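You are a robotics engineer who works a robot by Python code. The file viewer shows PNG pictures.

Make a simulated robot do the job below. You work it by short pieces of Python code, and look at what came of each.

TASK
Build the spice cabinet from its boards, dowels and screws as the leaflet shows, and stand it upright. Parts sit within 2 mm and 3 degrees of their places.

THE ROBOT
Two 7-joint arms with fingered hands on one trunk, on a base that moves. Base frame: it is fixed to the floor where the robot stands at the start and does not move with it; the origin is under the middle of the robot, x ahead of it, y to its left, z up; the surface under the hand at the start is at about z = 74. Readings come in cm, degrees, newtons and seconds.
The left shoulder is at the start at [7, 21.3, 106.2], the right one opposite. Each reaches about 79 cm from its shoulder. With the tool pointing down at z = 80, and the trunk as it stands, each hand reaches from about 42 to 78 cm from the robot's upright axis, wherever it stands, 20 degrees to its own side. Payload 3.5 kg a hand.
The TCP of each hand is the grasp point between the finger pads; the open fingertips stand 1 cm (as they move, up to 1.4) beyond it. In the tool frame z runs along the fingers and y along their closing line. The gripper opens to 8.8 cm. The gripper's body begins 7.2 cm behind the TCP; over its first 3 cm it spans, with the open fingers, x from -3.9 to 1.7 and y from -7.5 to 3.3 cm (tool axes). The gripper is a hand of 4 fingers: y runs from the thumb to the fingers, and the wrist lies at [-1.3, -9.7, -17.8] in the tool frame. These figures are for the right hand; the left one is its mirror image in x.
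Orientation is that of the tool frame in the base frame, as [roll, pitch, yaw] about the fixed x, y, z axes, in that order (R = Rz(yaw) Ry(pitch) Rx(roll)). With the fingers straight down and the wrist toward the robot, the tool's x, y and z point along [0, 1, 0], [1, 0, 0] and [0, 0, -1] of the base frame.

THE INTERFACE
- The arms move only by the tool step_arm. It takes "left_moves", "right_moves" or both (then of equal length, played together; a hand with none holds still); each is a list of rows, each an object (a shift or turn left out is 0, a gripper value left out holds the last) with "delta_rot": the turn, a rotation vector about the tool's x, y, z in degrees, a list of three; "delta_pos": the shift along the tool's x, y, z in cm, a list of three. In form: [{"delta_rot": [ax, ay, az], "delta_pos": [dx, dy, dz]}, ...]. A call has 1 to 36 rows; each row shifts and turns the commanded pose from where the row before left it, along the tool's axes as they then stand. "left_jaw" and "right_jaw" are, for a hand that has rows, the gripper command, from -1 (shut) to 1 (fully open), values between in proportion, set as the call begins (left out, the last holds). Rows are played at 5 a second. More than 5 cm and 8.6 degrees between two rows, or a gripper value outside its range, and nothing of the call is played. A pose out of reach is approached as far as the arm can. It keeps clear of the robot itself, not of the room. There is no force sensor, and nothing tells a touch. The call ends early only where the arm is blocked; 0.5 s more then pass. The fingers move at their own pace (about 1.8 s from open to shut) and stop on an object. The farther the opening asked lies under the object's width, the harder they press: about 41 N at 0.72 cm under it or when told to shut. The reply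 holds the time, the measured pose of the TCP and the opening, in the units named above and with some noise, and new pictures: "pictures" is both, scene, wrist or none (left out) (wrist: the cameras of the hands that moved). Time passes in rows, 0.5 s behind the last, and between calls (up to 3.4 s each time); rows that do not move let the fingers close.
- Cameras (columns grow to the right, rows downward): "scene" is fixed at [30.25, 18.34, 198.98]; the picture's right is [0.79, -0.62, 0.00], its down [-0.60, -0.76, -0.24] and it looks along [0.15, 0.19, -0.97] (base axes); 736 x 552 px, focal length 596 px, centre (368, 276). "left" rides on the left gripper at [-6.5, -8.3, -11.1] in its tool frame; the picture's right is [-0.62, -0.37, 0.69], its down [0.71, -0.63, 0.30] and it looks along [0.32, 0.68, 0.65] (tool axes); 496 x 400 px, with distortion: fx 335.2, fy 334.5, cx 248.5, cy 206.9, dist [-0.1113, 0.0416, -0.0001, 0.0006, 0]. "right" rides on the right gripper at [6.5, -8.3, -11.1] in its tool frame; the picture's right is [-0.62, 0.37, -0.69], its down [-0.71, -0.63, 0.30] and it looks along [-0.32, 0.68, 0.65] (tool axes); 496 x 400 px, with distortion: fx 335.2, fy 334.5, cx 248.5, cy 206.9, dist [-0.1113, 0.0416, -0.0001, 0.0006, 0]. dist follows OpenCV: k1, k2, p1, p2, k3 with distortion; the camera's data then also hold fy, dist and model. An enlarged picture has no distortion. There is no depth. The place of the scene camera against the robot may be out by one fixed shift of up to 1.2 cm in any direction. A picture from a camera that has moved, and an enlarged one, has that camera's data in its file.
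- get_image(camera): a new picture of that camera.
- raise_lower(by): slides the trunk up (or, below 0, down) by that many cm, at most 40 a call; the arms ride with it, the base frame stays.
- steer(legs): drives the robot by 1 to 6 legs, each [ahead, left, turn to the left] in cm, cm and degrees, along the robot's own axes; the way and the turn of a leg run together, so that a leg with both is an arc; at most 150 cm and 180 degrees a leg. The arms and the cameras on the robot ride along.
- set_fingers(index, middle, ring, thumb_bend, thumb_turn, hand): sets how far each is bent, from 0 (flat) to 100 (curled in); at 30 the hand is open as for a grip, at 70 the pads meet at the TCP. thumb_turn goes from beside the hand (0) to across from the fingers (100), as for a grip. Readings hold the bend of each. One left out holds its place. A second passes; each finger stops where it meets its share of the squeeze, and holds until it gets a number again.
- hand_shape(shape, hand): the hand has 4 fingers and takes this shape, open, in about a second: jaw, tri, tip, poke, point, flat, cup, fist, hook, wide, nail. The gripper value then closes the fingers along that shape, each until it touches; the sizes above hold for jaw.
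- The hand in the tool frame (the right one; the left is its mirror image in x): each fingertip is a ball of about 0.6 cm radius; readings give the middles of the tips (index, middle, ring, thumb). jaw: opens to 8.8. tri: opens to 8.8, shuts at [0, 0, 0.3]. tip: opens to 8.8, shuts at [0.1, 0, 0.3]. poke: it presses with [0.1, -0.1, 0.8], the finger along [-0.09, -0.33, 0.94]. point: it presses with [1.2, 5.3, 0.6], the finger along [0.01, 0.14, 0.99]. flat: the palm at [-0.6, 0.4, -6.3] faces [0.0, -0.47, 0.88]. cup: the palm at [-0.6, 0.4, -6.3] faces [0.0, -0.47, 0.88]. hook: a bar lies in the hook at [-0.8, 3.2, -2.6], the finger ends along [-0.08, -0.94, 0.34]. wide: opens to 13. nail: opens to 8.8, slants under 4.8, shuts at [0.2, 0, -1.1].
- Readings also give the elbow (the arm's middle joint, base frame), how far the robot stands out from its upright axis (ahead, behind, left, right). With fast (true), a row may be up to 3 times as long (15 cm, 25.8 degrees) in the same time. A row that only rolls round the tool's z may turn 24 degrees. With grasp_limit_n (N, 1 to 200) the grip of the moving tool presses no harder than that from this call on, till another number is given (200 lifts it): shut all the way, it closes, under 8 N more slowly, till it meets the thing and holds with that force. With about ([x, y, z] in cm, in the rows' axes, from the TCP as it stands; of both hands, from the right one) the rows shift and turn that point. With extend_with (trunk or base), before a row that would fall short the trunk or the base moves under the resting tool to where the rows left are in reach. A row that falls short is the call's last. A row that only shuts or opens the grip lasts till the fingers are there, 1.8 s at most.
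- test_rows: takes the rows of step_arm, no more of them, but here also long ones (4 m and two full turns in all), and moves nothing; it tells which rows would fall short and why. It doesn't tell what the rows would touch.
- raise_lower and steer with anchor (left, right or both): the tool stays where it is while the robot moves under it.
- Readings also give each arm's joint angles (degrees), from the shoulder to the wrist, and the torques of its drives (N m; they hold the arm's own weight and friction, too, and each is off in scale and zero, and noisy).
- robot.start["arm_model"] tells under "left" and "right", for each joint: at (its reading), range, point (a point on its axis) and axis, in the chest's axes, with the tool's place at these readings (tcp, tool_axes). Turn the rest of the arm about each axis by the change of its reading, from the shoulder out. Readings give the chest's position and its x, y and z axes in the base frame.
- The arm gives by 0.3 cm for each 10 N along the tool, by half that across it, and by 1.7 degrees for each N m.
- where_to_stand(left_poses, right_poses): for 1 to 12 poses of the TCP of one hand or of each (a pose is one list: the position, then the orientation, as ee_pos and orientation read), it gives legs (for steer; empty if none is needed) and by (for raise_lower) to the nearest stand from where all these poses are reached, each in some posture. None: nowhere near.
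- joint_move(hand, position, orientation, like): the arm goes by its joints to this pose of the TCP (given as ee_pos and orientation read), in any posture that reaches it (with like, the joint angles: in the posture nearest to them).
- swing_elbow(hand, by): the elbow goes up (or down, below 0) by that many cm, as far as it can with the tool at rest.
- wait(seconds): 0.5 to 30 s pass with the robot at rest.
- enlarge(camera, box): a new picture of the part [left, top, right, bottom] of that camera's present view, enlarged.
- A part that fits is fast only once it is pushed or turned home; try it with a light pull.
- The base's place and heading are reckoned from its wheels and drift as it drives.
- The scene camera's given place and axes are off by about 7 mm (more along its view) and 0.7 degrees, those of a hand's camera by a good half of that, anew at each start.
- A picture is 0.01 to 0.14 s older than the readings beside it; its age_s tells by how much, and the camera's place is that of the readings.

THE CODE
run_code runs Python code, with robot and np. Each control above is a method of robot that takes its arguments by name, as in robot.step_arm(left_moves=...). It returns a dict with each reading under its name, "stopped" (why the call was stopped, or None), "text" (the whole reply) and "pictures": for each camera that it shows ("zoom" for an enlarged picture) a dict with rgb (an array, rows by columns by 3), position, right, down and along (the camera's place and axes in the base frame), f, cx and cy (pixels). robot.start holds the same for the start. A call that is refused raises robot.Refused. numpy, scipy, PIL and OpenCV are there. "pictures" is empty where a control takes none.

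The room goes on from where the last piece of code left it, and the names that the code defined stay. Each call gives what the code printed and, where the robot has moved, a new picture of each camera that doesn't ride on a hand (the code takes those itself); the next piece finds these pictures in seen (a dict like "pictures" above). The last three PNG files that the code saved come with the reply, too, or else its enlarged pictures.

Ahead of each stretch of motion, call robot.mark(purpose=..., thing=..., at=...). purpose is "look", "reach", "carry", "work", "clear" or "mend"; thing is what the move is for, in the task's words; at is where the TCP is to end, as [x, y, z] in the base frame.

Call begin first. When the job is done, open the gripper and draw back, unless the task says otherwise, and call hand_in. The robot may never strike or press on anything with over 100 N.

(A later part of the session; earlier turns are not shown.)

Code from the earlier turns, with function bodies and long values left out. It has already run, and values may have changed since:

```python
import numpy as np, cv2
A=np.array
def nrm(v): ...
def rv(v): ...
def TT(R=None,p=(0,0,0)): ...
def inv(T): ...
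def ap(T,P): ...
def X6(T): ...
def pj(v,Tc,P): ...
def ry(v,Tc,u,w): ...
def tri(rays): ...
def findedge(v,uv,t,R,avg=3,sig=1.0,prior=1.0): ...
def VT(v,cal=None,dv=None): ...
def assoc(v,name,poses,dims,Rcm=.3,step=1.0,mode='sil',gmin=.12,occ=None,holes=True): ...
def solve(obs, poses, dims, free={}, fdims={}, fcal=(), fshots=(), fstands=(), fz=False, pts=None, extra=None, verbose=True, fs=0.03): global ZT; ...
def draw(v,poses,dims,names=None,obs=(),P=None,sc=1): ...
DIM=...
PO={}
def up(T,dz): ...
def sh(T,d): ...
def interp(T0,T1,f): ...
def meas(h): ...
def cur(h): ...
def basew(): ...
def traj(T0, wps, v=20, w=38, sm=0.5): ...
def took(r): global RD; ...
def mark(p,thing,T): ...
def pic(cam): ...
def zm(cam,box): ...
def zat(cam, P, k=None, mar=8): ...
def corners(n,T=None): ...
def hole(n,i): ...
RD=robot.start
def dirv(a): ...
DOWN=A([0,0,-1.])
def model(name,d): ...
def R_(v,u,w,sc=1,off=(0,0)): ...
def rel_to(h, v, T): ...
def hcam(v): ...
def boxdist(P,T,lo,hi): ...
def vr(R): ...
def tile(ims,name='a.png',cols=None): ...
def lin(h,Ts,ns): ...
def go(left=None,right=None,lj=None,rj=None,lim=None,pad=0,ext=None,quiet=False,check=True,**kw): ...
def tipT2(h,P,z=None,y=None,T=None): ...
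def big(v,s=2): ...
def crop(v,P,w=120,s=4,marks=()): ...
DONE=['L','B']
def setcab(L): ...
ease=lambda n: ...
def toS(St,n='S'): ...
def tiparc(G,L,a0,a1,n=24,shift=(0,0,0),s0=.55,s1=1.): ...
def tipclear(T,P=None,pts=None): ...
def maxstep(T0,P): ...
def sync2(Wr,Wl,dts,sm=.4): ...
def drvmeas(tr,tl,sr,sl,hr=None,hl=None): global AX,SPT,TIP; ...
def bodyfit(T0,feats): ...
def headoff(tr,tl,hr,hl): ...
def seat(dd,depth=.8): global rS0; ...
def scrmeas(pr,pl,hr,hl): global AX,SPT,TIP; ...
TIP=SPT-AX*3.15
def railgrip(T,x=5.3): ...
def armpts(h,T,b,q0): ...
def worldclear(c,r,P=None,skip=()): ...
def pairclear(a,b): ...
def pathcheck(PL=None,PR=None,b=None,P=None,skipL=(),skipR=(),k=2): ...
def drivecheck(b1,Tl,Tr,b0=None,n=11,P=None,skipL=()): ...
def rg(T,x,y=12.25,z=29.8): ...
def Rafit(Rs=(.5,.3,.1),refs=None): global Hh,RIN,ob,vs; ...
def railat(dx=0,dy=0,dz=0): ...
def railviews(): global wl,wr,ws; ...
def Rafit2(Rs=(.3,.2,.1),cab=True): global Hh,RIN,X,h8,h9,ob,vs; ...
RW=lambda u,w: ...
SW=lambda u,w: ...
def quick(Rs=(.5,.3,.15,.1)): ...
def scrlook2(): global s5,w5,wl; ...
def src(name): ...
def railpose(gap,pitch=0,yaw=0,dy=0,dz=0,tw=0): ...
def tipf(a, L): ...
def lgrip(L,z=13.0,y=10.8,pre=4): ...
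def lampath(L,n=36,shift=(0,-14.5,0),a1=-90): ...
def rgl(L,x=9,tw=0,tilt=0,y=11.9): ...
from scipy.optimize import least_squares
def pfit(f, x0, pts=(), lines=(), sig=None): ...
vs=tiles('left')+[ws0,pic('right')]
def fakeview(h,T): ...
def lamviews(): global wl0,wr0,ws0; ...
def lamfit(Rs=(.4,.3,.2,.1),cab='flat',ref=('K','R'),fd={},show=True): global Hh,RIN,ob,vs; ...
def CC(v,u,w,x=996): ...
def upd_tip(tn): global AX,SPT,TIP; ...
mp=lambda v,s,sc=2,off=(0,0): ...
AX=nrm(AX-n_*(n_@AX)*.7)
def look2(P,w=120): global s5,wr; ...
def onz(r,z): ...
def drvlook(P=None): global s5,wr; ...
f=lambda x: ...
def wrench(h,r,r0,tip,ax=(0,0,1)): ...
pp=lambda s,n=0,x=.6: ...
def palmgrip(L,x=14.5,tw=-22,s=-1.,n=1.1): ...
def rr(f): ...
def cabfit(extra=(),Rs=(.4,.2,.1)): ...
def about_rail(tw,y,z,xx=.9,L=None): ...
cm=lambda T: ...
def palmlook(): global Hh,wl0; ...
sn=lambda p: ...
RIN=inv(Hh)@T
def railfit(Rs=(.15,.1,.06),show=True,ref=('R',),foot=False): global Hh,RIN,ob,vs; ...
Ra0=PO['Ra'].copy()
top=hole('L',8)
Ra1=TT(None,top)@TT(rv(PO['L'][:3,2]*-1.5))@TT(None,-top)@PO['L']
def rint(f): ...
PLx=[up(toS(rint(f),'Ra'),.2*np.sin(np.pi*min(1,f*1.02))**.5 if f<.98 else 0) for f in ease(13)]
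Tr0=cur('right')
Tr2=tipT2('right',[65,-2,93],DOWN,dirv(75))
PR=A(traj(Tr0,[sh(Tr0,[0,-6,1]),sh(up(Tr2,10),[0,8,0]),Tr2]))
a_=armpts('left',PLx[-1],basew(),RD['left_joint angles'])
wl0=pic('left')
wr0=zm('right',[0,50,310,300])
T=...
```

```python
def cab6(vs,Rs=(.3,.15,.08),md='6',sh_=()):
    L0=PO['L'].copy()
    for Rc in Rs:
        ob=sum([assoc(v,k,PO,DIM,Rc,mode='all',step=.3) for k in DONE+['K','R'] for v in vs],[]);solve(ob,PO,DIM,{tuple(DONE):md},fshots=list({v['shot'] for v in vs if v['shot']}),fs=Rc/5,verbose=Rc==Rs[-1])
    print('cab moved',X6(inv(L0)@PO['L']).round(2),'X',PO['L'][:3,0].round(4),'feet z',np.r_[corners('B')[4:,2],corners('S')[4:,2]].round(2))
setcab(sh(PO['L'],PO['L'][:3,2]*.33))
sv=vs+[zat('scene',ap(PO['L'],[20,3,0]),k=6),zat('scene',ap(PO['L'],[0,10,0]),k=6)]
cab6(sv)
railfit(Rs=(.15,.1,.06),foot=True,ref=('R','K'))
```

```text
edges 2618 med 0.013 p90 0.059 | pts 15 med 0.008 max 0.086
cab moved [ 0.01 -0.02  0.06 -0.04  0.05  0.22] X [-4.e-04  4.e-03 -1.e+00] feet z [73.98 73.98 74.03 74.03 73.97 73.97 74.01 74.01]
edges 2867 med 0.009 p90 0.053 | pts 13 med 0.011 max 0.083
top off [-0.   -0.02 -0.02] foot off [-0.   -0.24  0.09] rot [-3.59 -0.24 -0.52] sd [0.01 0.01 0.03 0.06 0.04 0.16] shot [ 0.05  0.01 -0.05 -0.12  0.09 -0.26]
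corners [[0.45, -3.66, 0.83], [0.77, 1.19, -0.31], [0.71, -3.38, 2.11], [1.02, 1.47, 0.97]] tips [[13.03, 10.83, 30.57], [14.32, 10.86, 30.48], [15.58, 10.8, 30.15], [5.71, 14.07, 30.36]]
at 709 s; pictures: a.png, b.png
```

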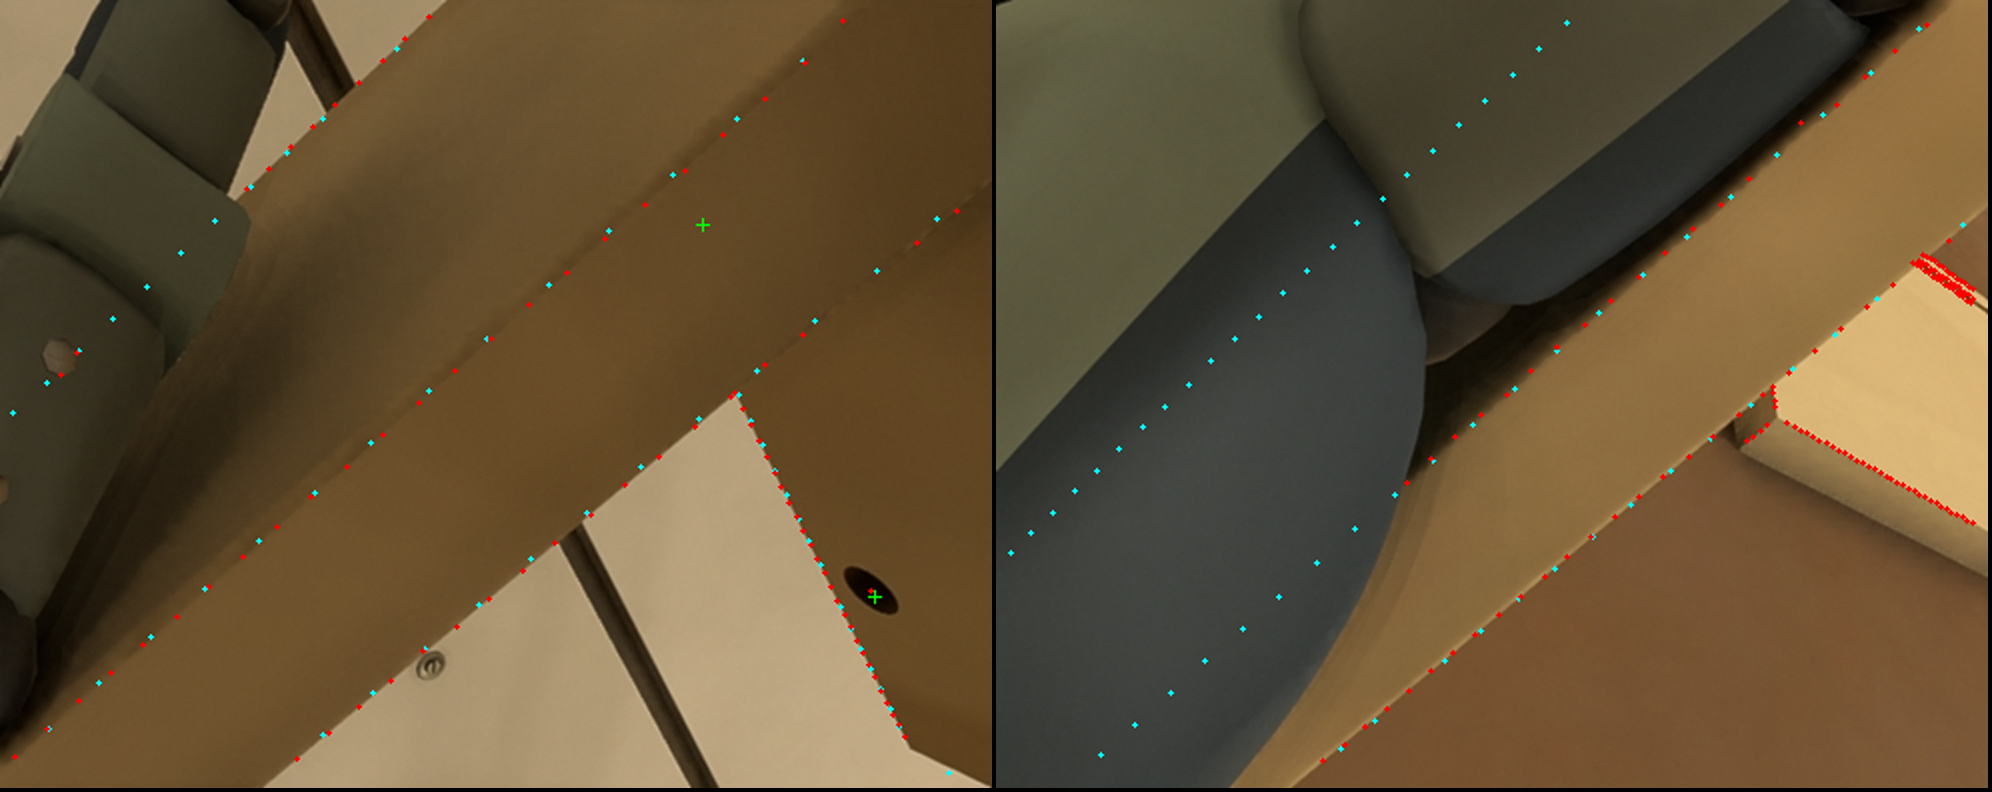

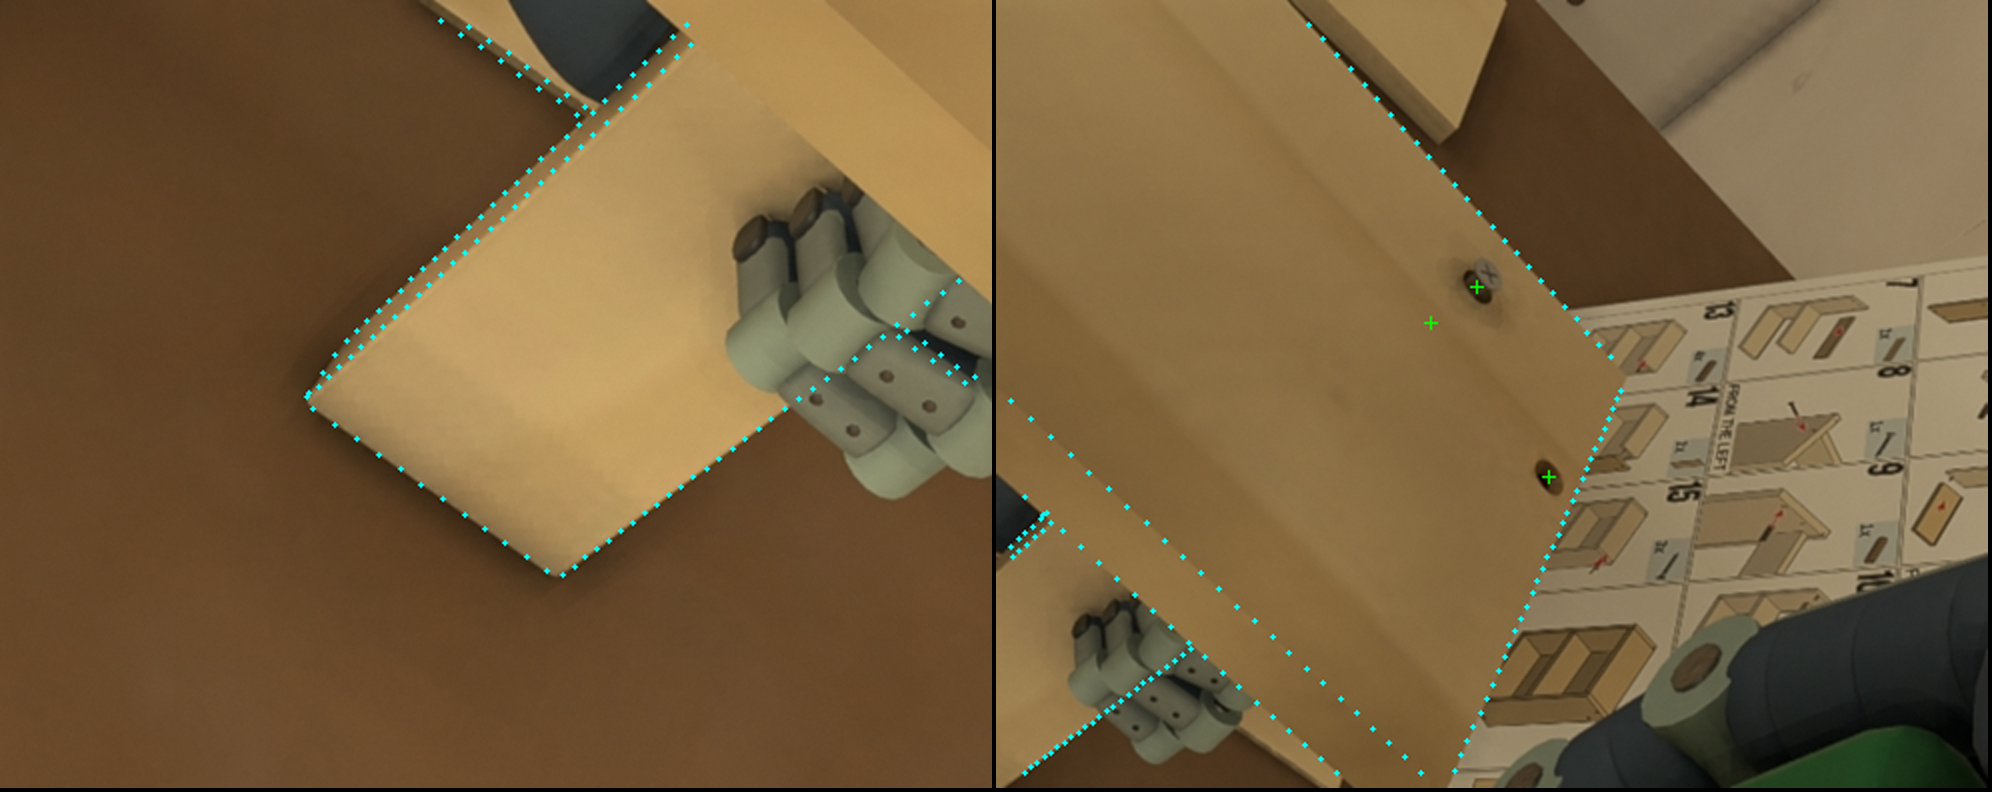

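```python
T1=toS(railpose(0,.1,0,0,0,-2.8),'Ra');T0=cur('left')
go(left=A([up(interp(T0,T1,f),z) for f,z in((.1,.12),(.5,.15),(.9,.1),(1,0))]),pad=1)
railfit(Rs=(.2,.1,.06),foot=True,ref=('R','K'),show=False);print(RD['left_bend'])
hd=ap(PO['L'],[-.45,11.95,29.8])
wr=zat('right',hd,k=6);s5=zat('scene',hd,k=6);tp=ap(hcam(wr),TIP);wt=zat('right',tp,k=6);st=zat('scene',tp,k=6)
tile([big(draw(wr,PO,DIM,[],P=[hd])),crop(s5,hd,w=120,s=4,marks=[hd])],'a.png')
tile([big(draw(wt,PO,DIM,[],P=[tp])),crop(st,tp,w=120,s=4,marks=[tp])],'b.png')
```

```text
left t 711 p [68.99 17.26 87.77] dp [ 0.47 -0.04  0.02] dr [ 0.18 -0.06 -0.35] open 6.49 q [47, 37, 90, 90, -37, -6, -26] elb [37. 51. 93.]
edges 2862 med 0.009 p90 0.053 | pts 13 med 0.013 max 0.056
top off [-0.01 -0.02 -0.03] foot off [-0.01 -0.12  0.05] rot [-3.54 -0.17 -0.24] sd [0.01 0.01 0.03 0.06 0.04 0.18] shot [-0.03 -0.07 -0.12 -0.03  0.05 -0.19]
corners [[0.44, -3.66, 0.84], [0.75, 1.18, -0.33], [0.7, -3.36, 2.12], [1.01, 1.47, 0.95]] tips [[13.04, 10.82, 30.56], [14.33, 10.85, 30.47], [15.59, 10.86, 30.35], [5.72, 14.04, 30.36]]
[98.0, 99.0, 98.0, 42.0, 9.0]
at 711 s; pictures: scene, a.png, b.png
```

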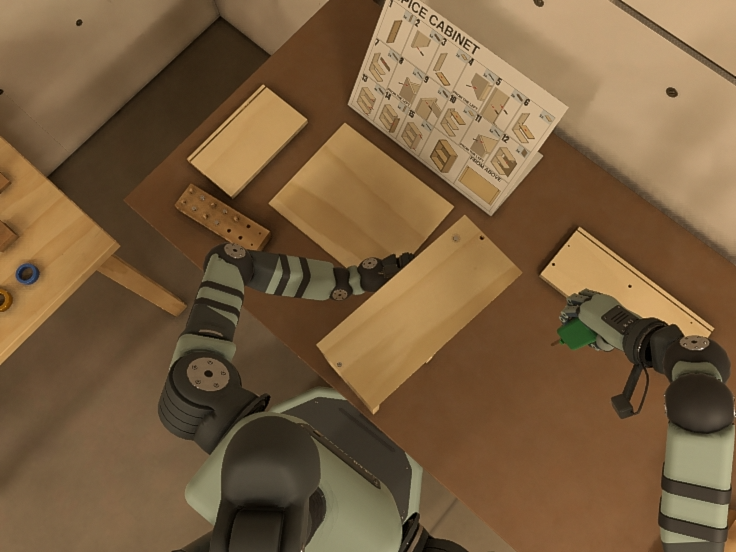

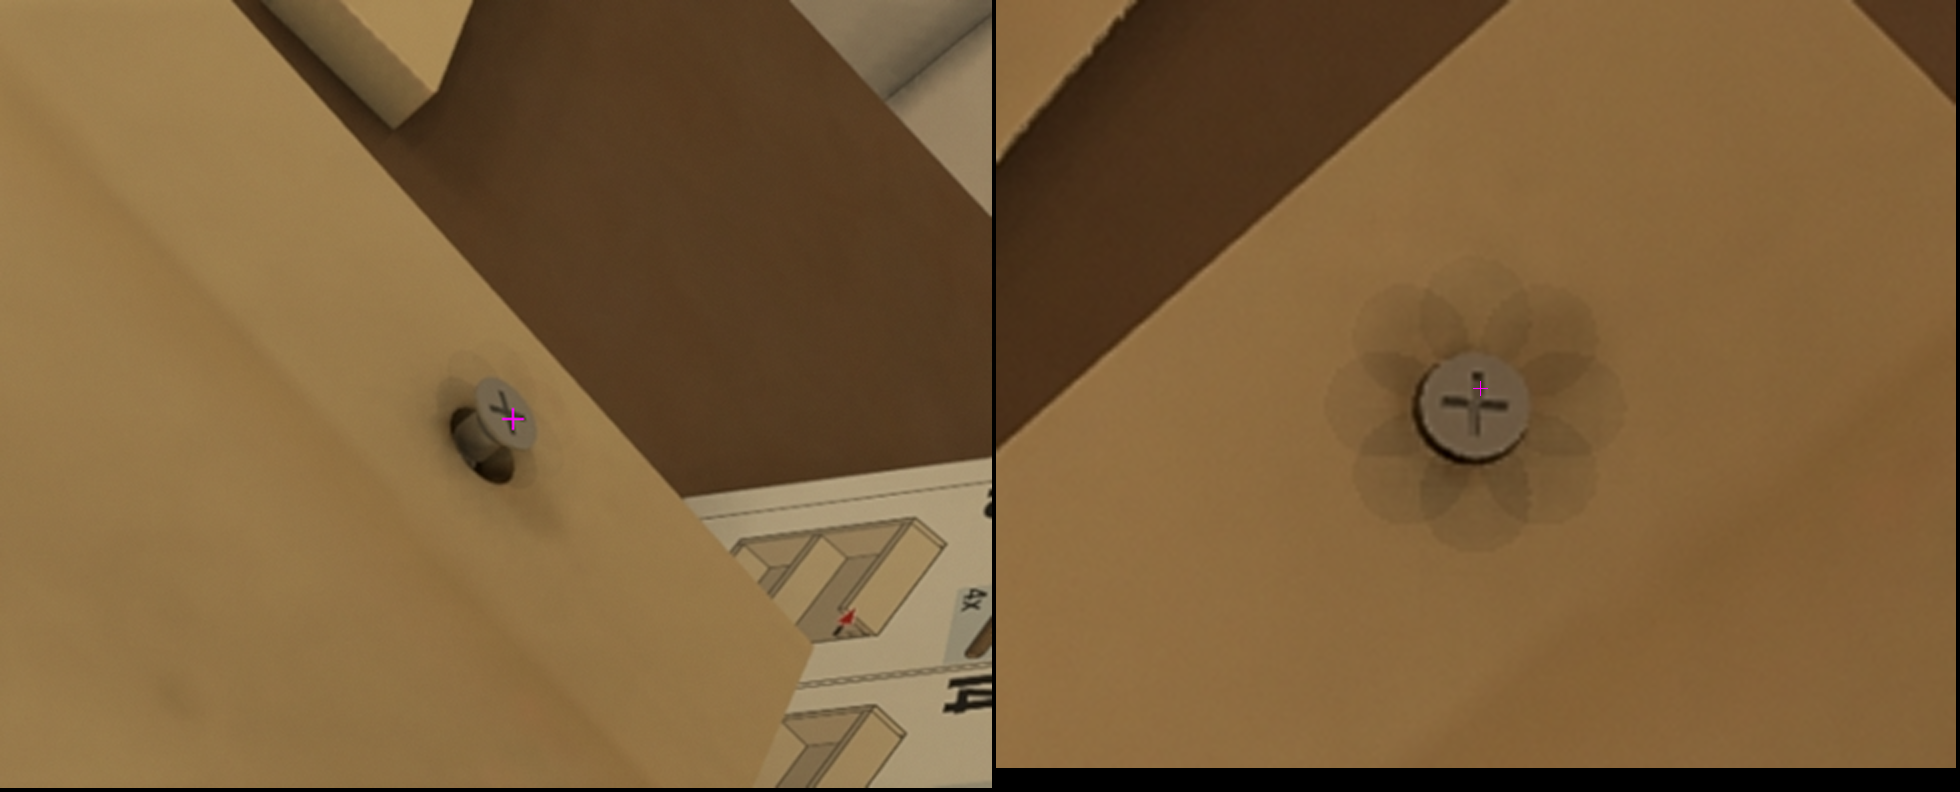

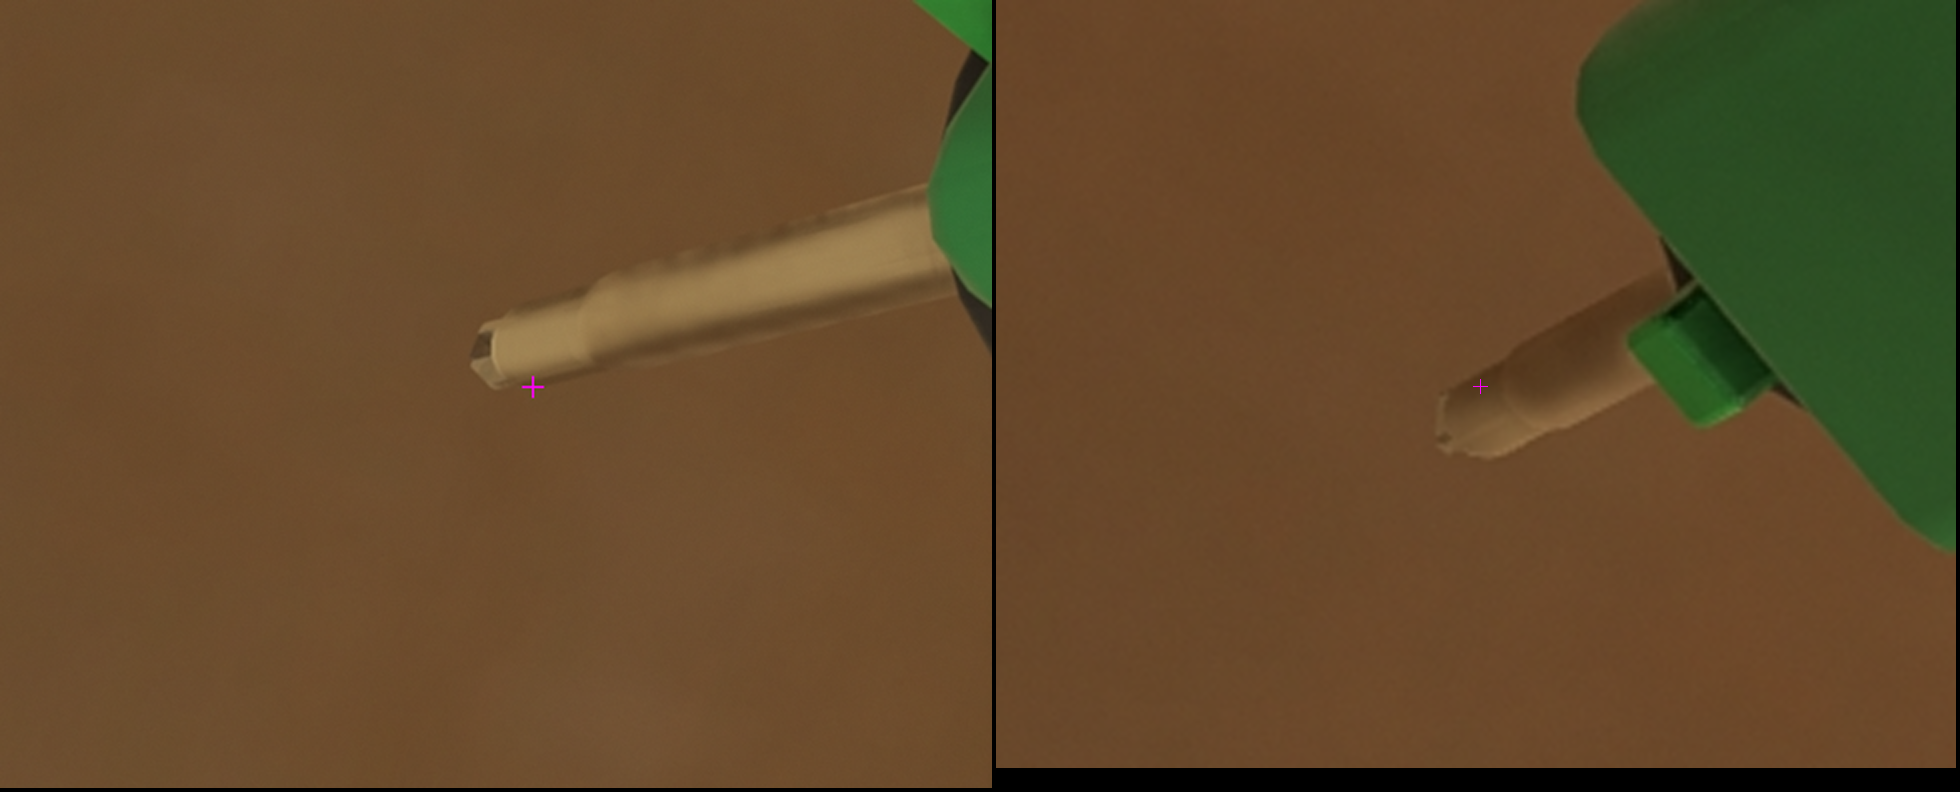

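```python
Hd,e=tri([R_(wr,506,413,2),CC(s5,1475,404)]);print('head',Hd.round(2),np.round(e,3),ap(inv(PO['L']),Hd).round(2))
Pt,e=tri([R_(wt,478,360,2),CC(st,1447,441)]);H=hcam(wt);tn=ap(inv(H),Pt);print('tip',tn.round(2),np.round(e,3),'old',TIP.round(2));upd_tip(tn)
n_=H[:3,:3].T@mp(wt,[(612,275),(928,184),(640,366),(955,293)]);print(n_@AX);AX=nrm(AX-n_*(n_@AX)*.6);SPT=TIP+AX*3.15
Tq=rel_to('right',wt,tipT2('right',Hd+[0,0,.8],DOWN,dirv(85)))
T0=cur('right');PR=A(traj(T0,[up(interp(T0,Tq,.15),10),(up(Tq,2.8),18),(Tq,6)]))
print([round(float(tipclear(T,pts=[TIP])),1) for T in PR])
mark('reach','screw in the rail',up(Tq,-.8))
go(right=PR);look2(Hd);railfit(Rs=(.15,.08),show=False)
```

```text
head [ 66.69  22.58 100.97] [0.013 0.013] [-0.47 11.88 29.7 ]
tip [-0.81 -0.56 16.37] [0.019 0.019] old [-1.32 -0.41 16.57]
AX [ 0.004 -0.027  1.   ]
-0.004297306190892923
[13.4, 12.2, 10.8, 9.3, 7.5, 5.2, 4.0, 3.9, 3.9, 3.6, 2.9, 2.0, 1.3, 1.1]
right t 715 p [ 65.82  22.87 118.28] dp [0.05 0.33 0.35] dr [0.12 0.09 0.4 ] open 2.57 q [135, 0, 70, 48, 55, -62, -92] elb [ 44.  -3. 130.]
edges 510 med 0.008 p90 0.045 | pts 3 med 0.003 max 0.014
top off [0. 0. 0.] foot off [-0.01 -0.62  0.34] rot [-4.62 -0.73 -1.46] sd [0.24 0.17 0.03 0.77 1.08 0.86] shot [-0.05 -0.13  0.04 -0.06 -0.01 -0.13]
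corners [[0.57, -3.36, 1.22], [0.83, 1.46, -0.04], [0.8, -3.04, 2.49], [1.05, 1.78, 1.24]] tips [[12.97, 11.26, 30.41], [14.44, 11.1, 30.11], [15.65, 11.26, 30.08], [5.67, 14.23, 30.26]]
at 715 s; pictures: scene, a.png
```

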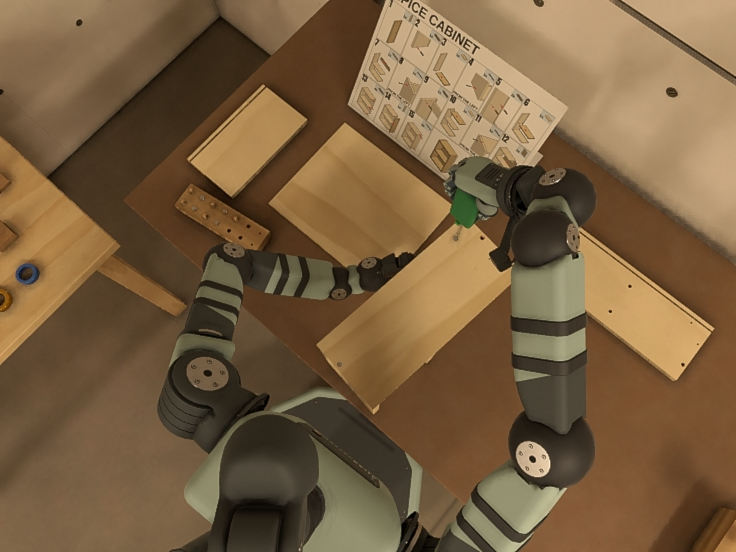

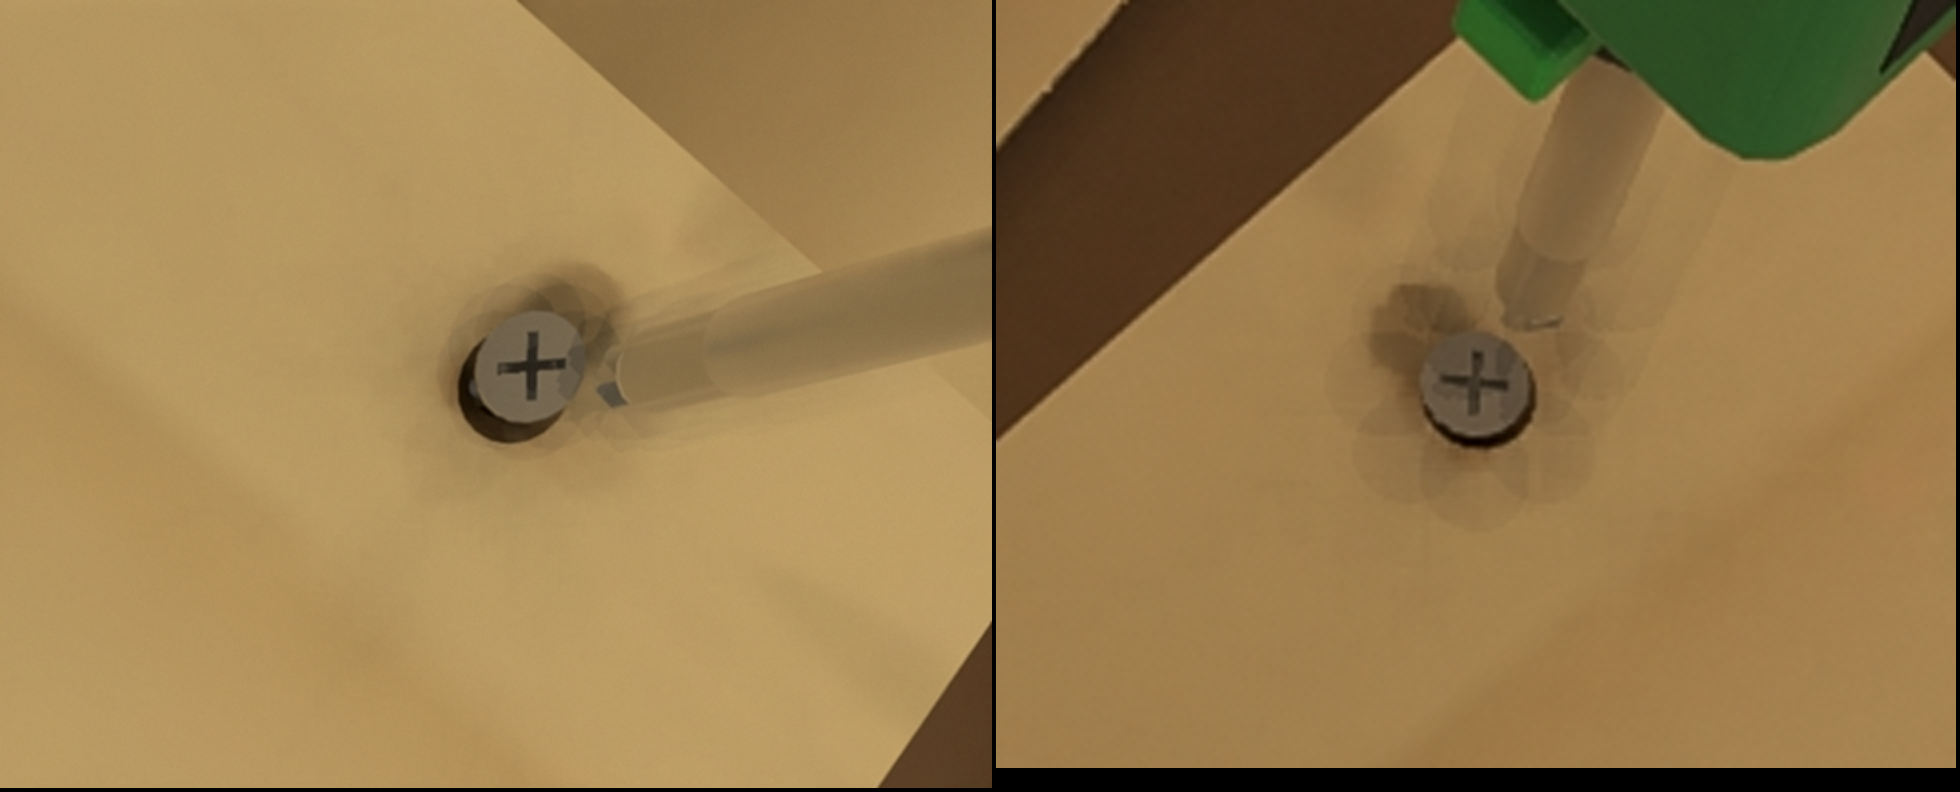

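```python
zt=ap(hcam(wr),TIP)[2];print(zt,ap(meas('right'),TIP).round(2),'TIP px',pj(wr,VT(wr),ap(hcam(wr),TIP))[0]*2+.5)
for g in (.8,.95,1.1):
    print(g,(onz(R_(wr,531,367,2),zt-g)-onz(R_(wr,603,383,2),zt)).round(2),(onz(CC(s5,1475,383),100.97)-onz(CC(s5,1522,322),100.97+g)).round(2))
RA_REF=railpose(0,-.24,-.17,-.02,-.03,-3.54)
def edgepts(v,T,e,xs,R=14):
    a,b=A([1.5,*e]),A([26.5,*e]);Pw=ap(T,[[x,*e] for x in xs]);Tc=VT(v);uv=pj(v,Tc,Pw);t=pj(v,Tc,ap(T,[[x+.01,*e] for x in xs]))-uv;t/=np.linalg.norm(t,axis=1)[:,None]
    h,w=v['rgb'].shape[:2];ok=(uv[:,0]>8)&(uv[:,1]>8)&(uv[:,0]<w-8)&(uv[:,1]<h-8);q,n,g=findedge(v,uv[ok],t[ok],R);return q[g>.1]
TW=dict(x=A([-3.54,0,0.]))
def twfit(ref=False,show=False):
    v=zm('left',[200,0,496,239]);v2=zm('left',[40,200,288,400]);H=hcam(v);o=[]
    if ref: TW['RIN']=inv(H)@RA_REF;TW['b']=None;TW['x']=np.zeros(3)
    f=lambda x:H@TW['RIN']@TT(None,[10,11.95,29.8])@TT(rv([x[0],0,x[1]]),[0,x[2],0])@TT(None,[-10,-11.95,-29.8])
    T=f(TW['x'])
    for vv,e,xs in((v,(12.62,32.3),np.arange(2.5,6.4,.15)),(v,(11.28,27.3),np.arange(6.5,12,.2)),(v2,(11.28,27.3),np.arange(15,20,.2))):
        q=edgepts(vv,T,e,xs);o.append((vv,e,q))
    def res(x):
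        T=f(x);r=[]
        for vv,e,q in o:
            a,b=ap(T,[1.5,*e]),ap(T,[26.5,*e])
            for p in q: c,d=ry(vv,VT(vv),*p);r.append((a-c)@nrm(np.cross(d,b-a)))
        return A(r)
    x=least_squares(res,TW['x'],loss='soft_l1',f_scale=.01).x;TW['x']=x
    if ref: TW['b']=x.copy()
    d=inv(PO['L'])@f(x-TW['b']);print('in hand',(x-TW['b']).round(2),[len(q) for _,_,q in o],'rail vs frame',vr(d[:3,:3]).round(1),[sn(p)[2] for p in RD['left_fingertips']])
    if show:
        ims=[]
        for vv in(v,v2):
            im=draw(vv,{'Ra':f(x)},DIM)
            for v_,e,q in o:
                if v_ is vv:
                    for p in q: cv2.circle(im,tuple(np.round(p).astype(int)),1,(255,0,0),-1)
            ims.append(big(im))
        tile(ims,'b.png')
twfit(True,True);twfit();twfit()
```

```text
101.69104377389878 [ 66.7   22.65 101.91] TIP px [573.02607637 368.08855848]
0.8 [-0.28  0.06 -0.8 ] [-0.3   0.05 -0.8 ]
0.95 [-0.23  0.11 -0.95] [-0.24  0.07 -0.95]
1.1 [-0.19  0.15 -1.1 ] [-0.19  0.09 -1.1 ]
in hand [0. 0. 0.] [15, 18, 14] rail vs frame [-3.5 -0.2 -0.2] [np.float64(1.96), np.float64(1.97), np.float64(1.65), np.float64(0.27)]
in hand [-0.05  0.    0.  ] [15, 18, 14] rail vs frame [-3.6 -0.2 -0.2] [np.float64(1.96), np.float64(1.97), np.float64(1.65), np.float64(0.27)]
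in hand [-0.05  0.    0.  ] [15, 18, 14] rail vs frame [-3.6 -0.2 -0.2] [np.float64(1.96), np.float64(1.97), np.float64(1.65), np.float64(0.27)]
at 715 s; pictures: b.png
```

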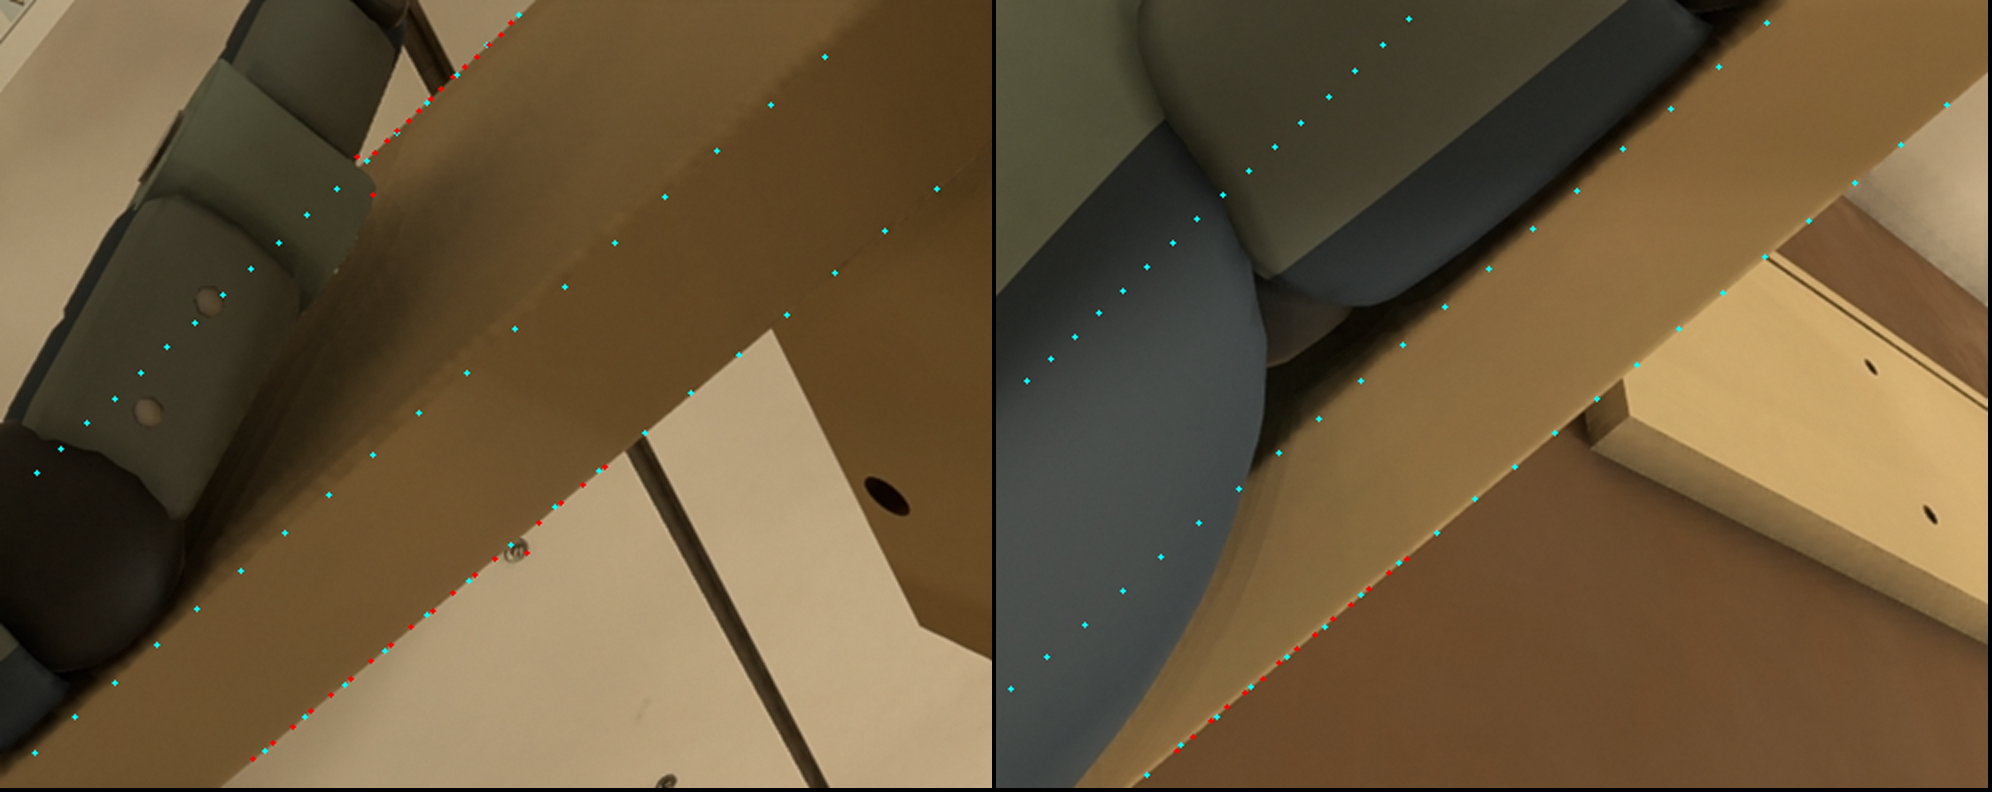

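```python
mark('work','screw into the rail',up(cur('right'),-1.8))
Tm0=meas('right').copy();Tc0=cur('right').copy();rL0=RD;rR0=RD
Tq=cur('right');go(right=lin('right',[sh(Tq,[-.24,.09,-.55]),sh(Tq,[-.24,.09,-1.6])],[3,5]),pad=1,quiet=True)
def drvlook(P=None,tw=True):
    global wr,s5
    print('t',RD['time_s'],'F right',wrench('right',RD,rR0,TIP)[:2],'down %.2f cmd %.2f'%(Tm0[2,3]-meas('right')[2,3],Tc0[2,3]-cur('right')[2,3]))
    if tw: twfit()
    P=hole('L',9)+[0,0,.3] if P is None else P
    wr=zat('right',P,k=6);s5=zat('scene',P,k=6)
    tile([big(wr),crop(s5,P,w=120,s=4)],'a.png')
drvlook()
```

```text
t 717.1 F right (array([  0.6,  -0.1, -13.1]), np.float64(0.12)) down 1.12 cmd 1.60
in hand [ 1.51  0.33 -0.03] [15, 18, 14] rail vs frame [-1.5 -0.3 -0.3] [np.float64(2.03), np.float64(1.93), np.float64(1.65), np.float64(0.27)]
at 717 s; pictures: scene, a.png
```

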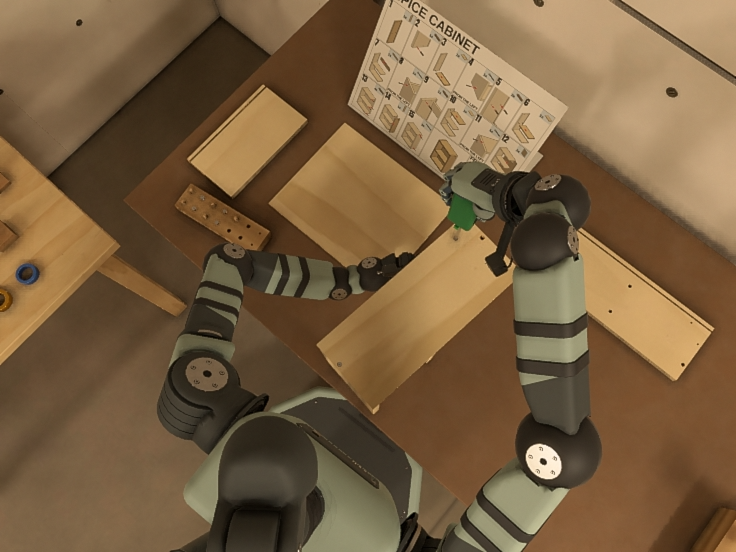

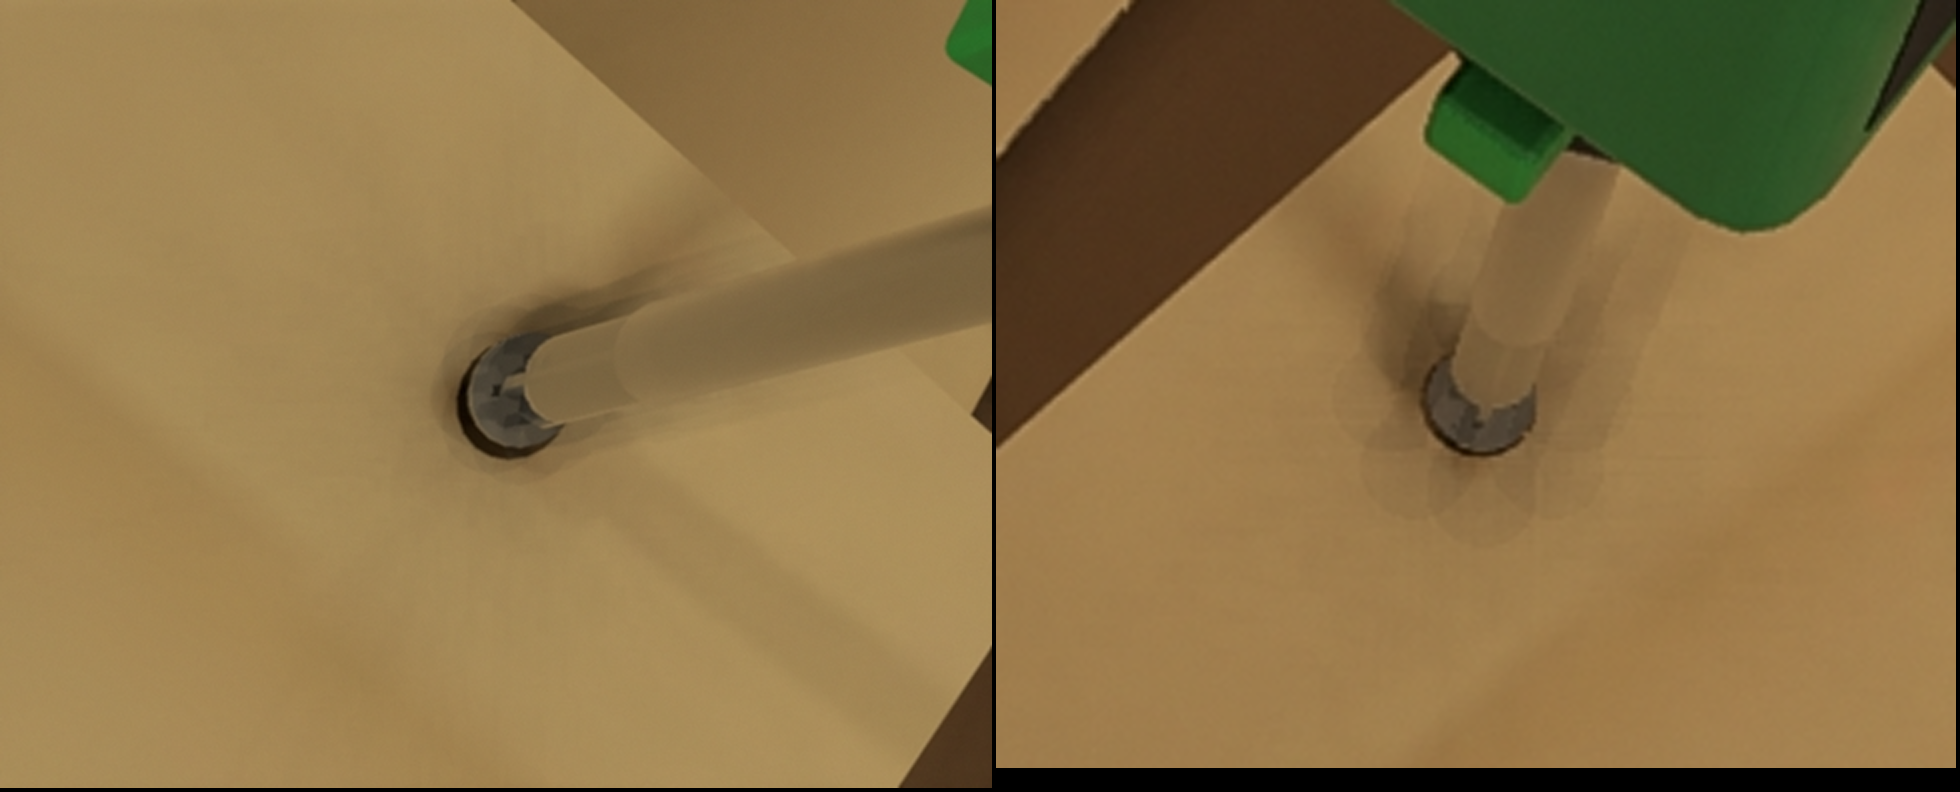

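```python
go(right=lin('right',[up(cur('right'),-.35)],[3]),pad=1,quiet=True)
drvlook()
```

```text
t 718.4 F right (array([  1. ,  -0.8, -19.6]), np.float64(0.3)) down 1.21 cmd 1.95
in hand [ 3.53  0.71 -0.02] [21, 18, 15] rail vs frame [ 0.8 -0.3 -0.2] [np.float64(1.99), np.float64(1.82), np.float64(1.52), np.float64(0.08)]
at 720 s; pictures: scene, a.png
```

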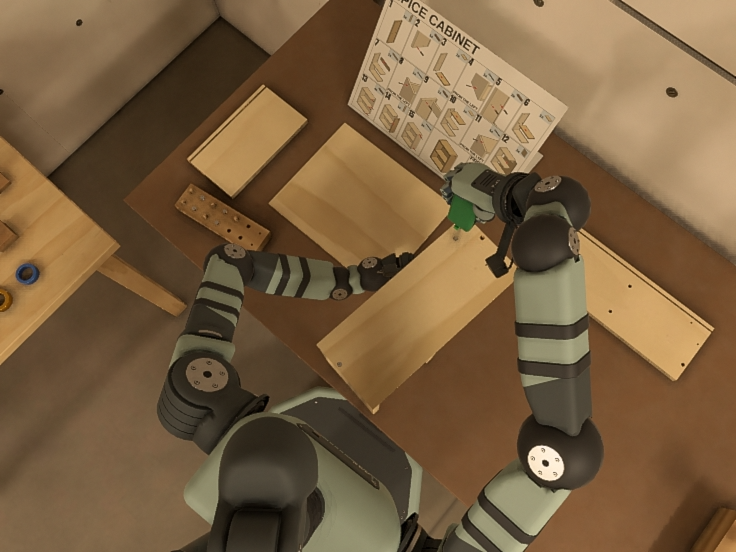

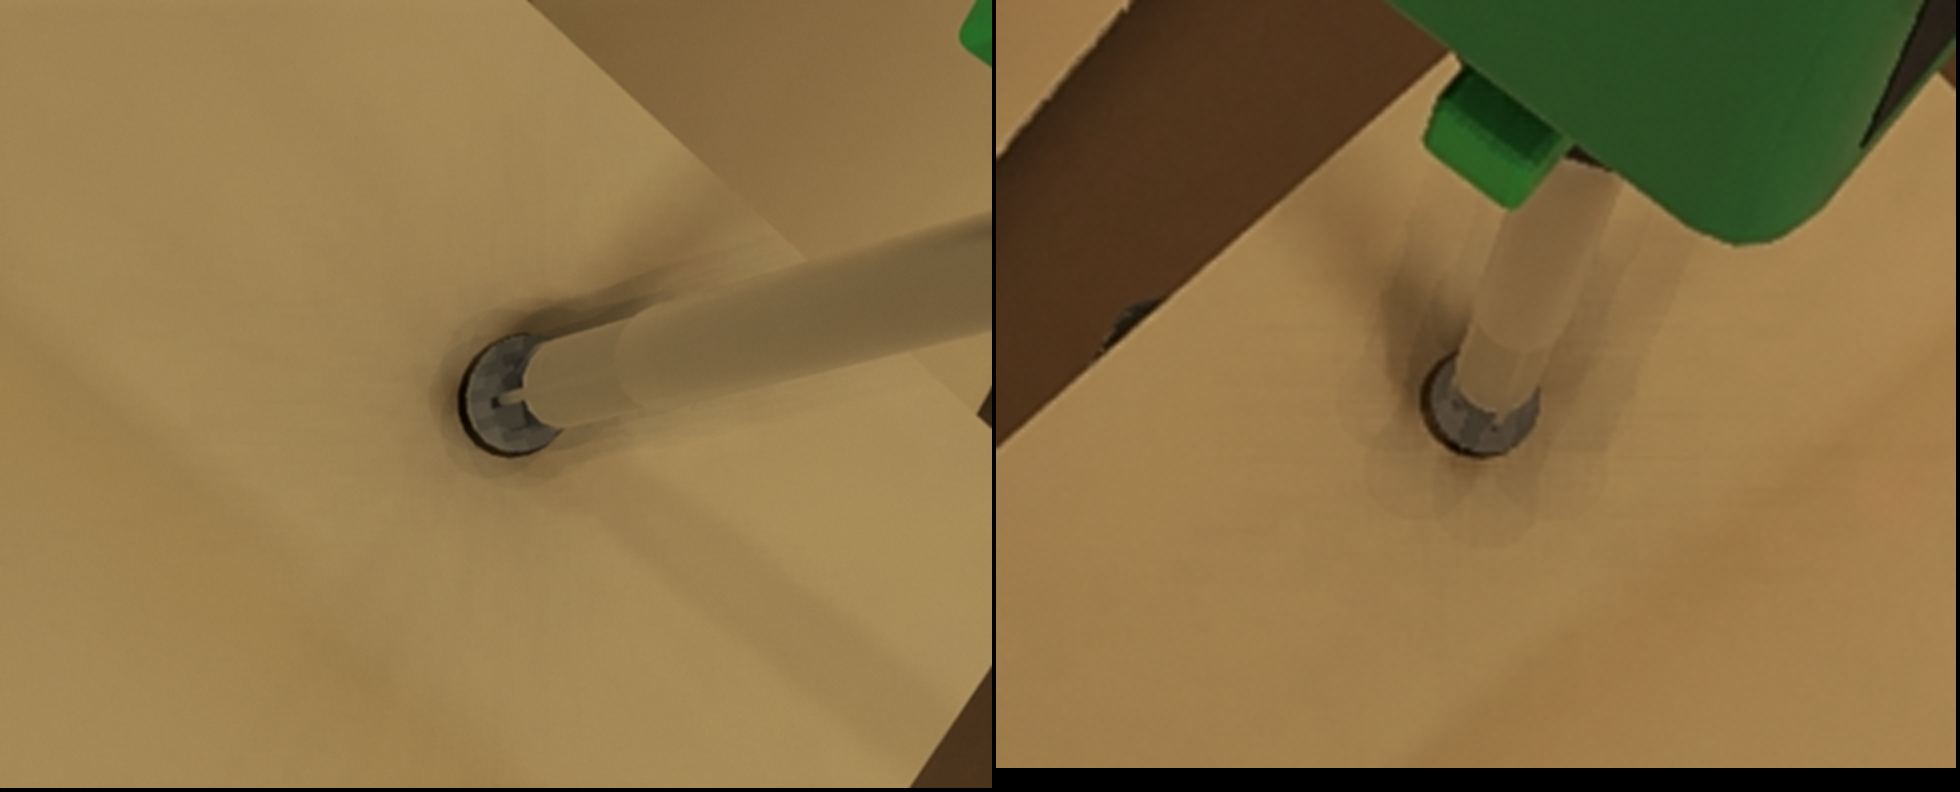

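```python
twfit()
def turnL(a): 
    top=hole('L',8);return TT(None,top)@TT(rv(PO['L'][:3,0]*a))@TT(None,-top)@cur('left')
go(left=lin('left',[turnL(-2.2)],[3]),right=lin('right',[up(cur('right'),-.1)],[3]),pad=1,quiet=True)
drvlook()
```

```text
in hand [3.87 0.79 0.02] [23, 19, 15] rail vs frame [ 1.1 -0.3 -0.2] [np.float64(1.99), np.float64(1.82), np.float64(1.52), np.float64(0.08)]
t 720.6 F right (array([  0. ,  -1. , -19.8]), np.float64(0.25)) down 1.40 cmd 2.05
in hand [4.45 1.18 0.01] [23, 19, 15] rail vs frame [ 0.1 -0.1 -0. ] [np.float64(1.98), np.float64(1.82), np.float64(1.63), np.float64(-0.07)]
at 722 s; pictures: scene, a.png
```

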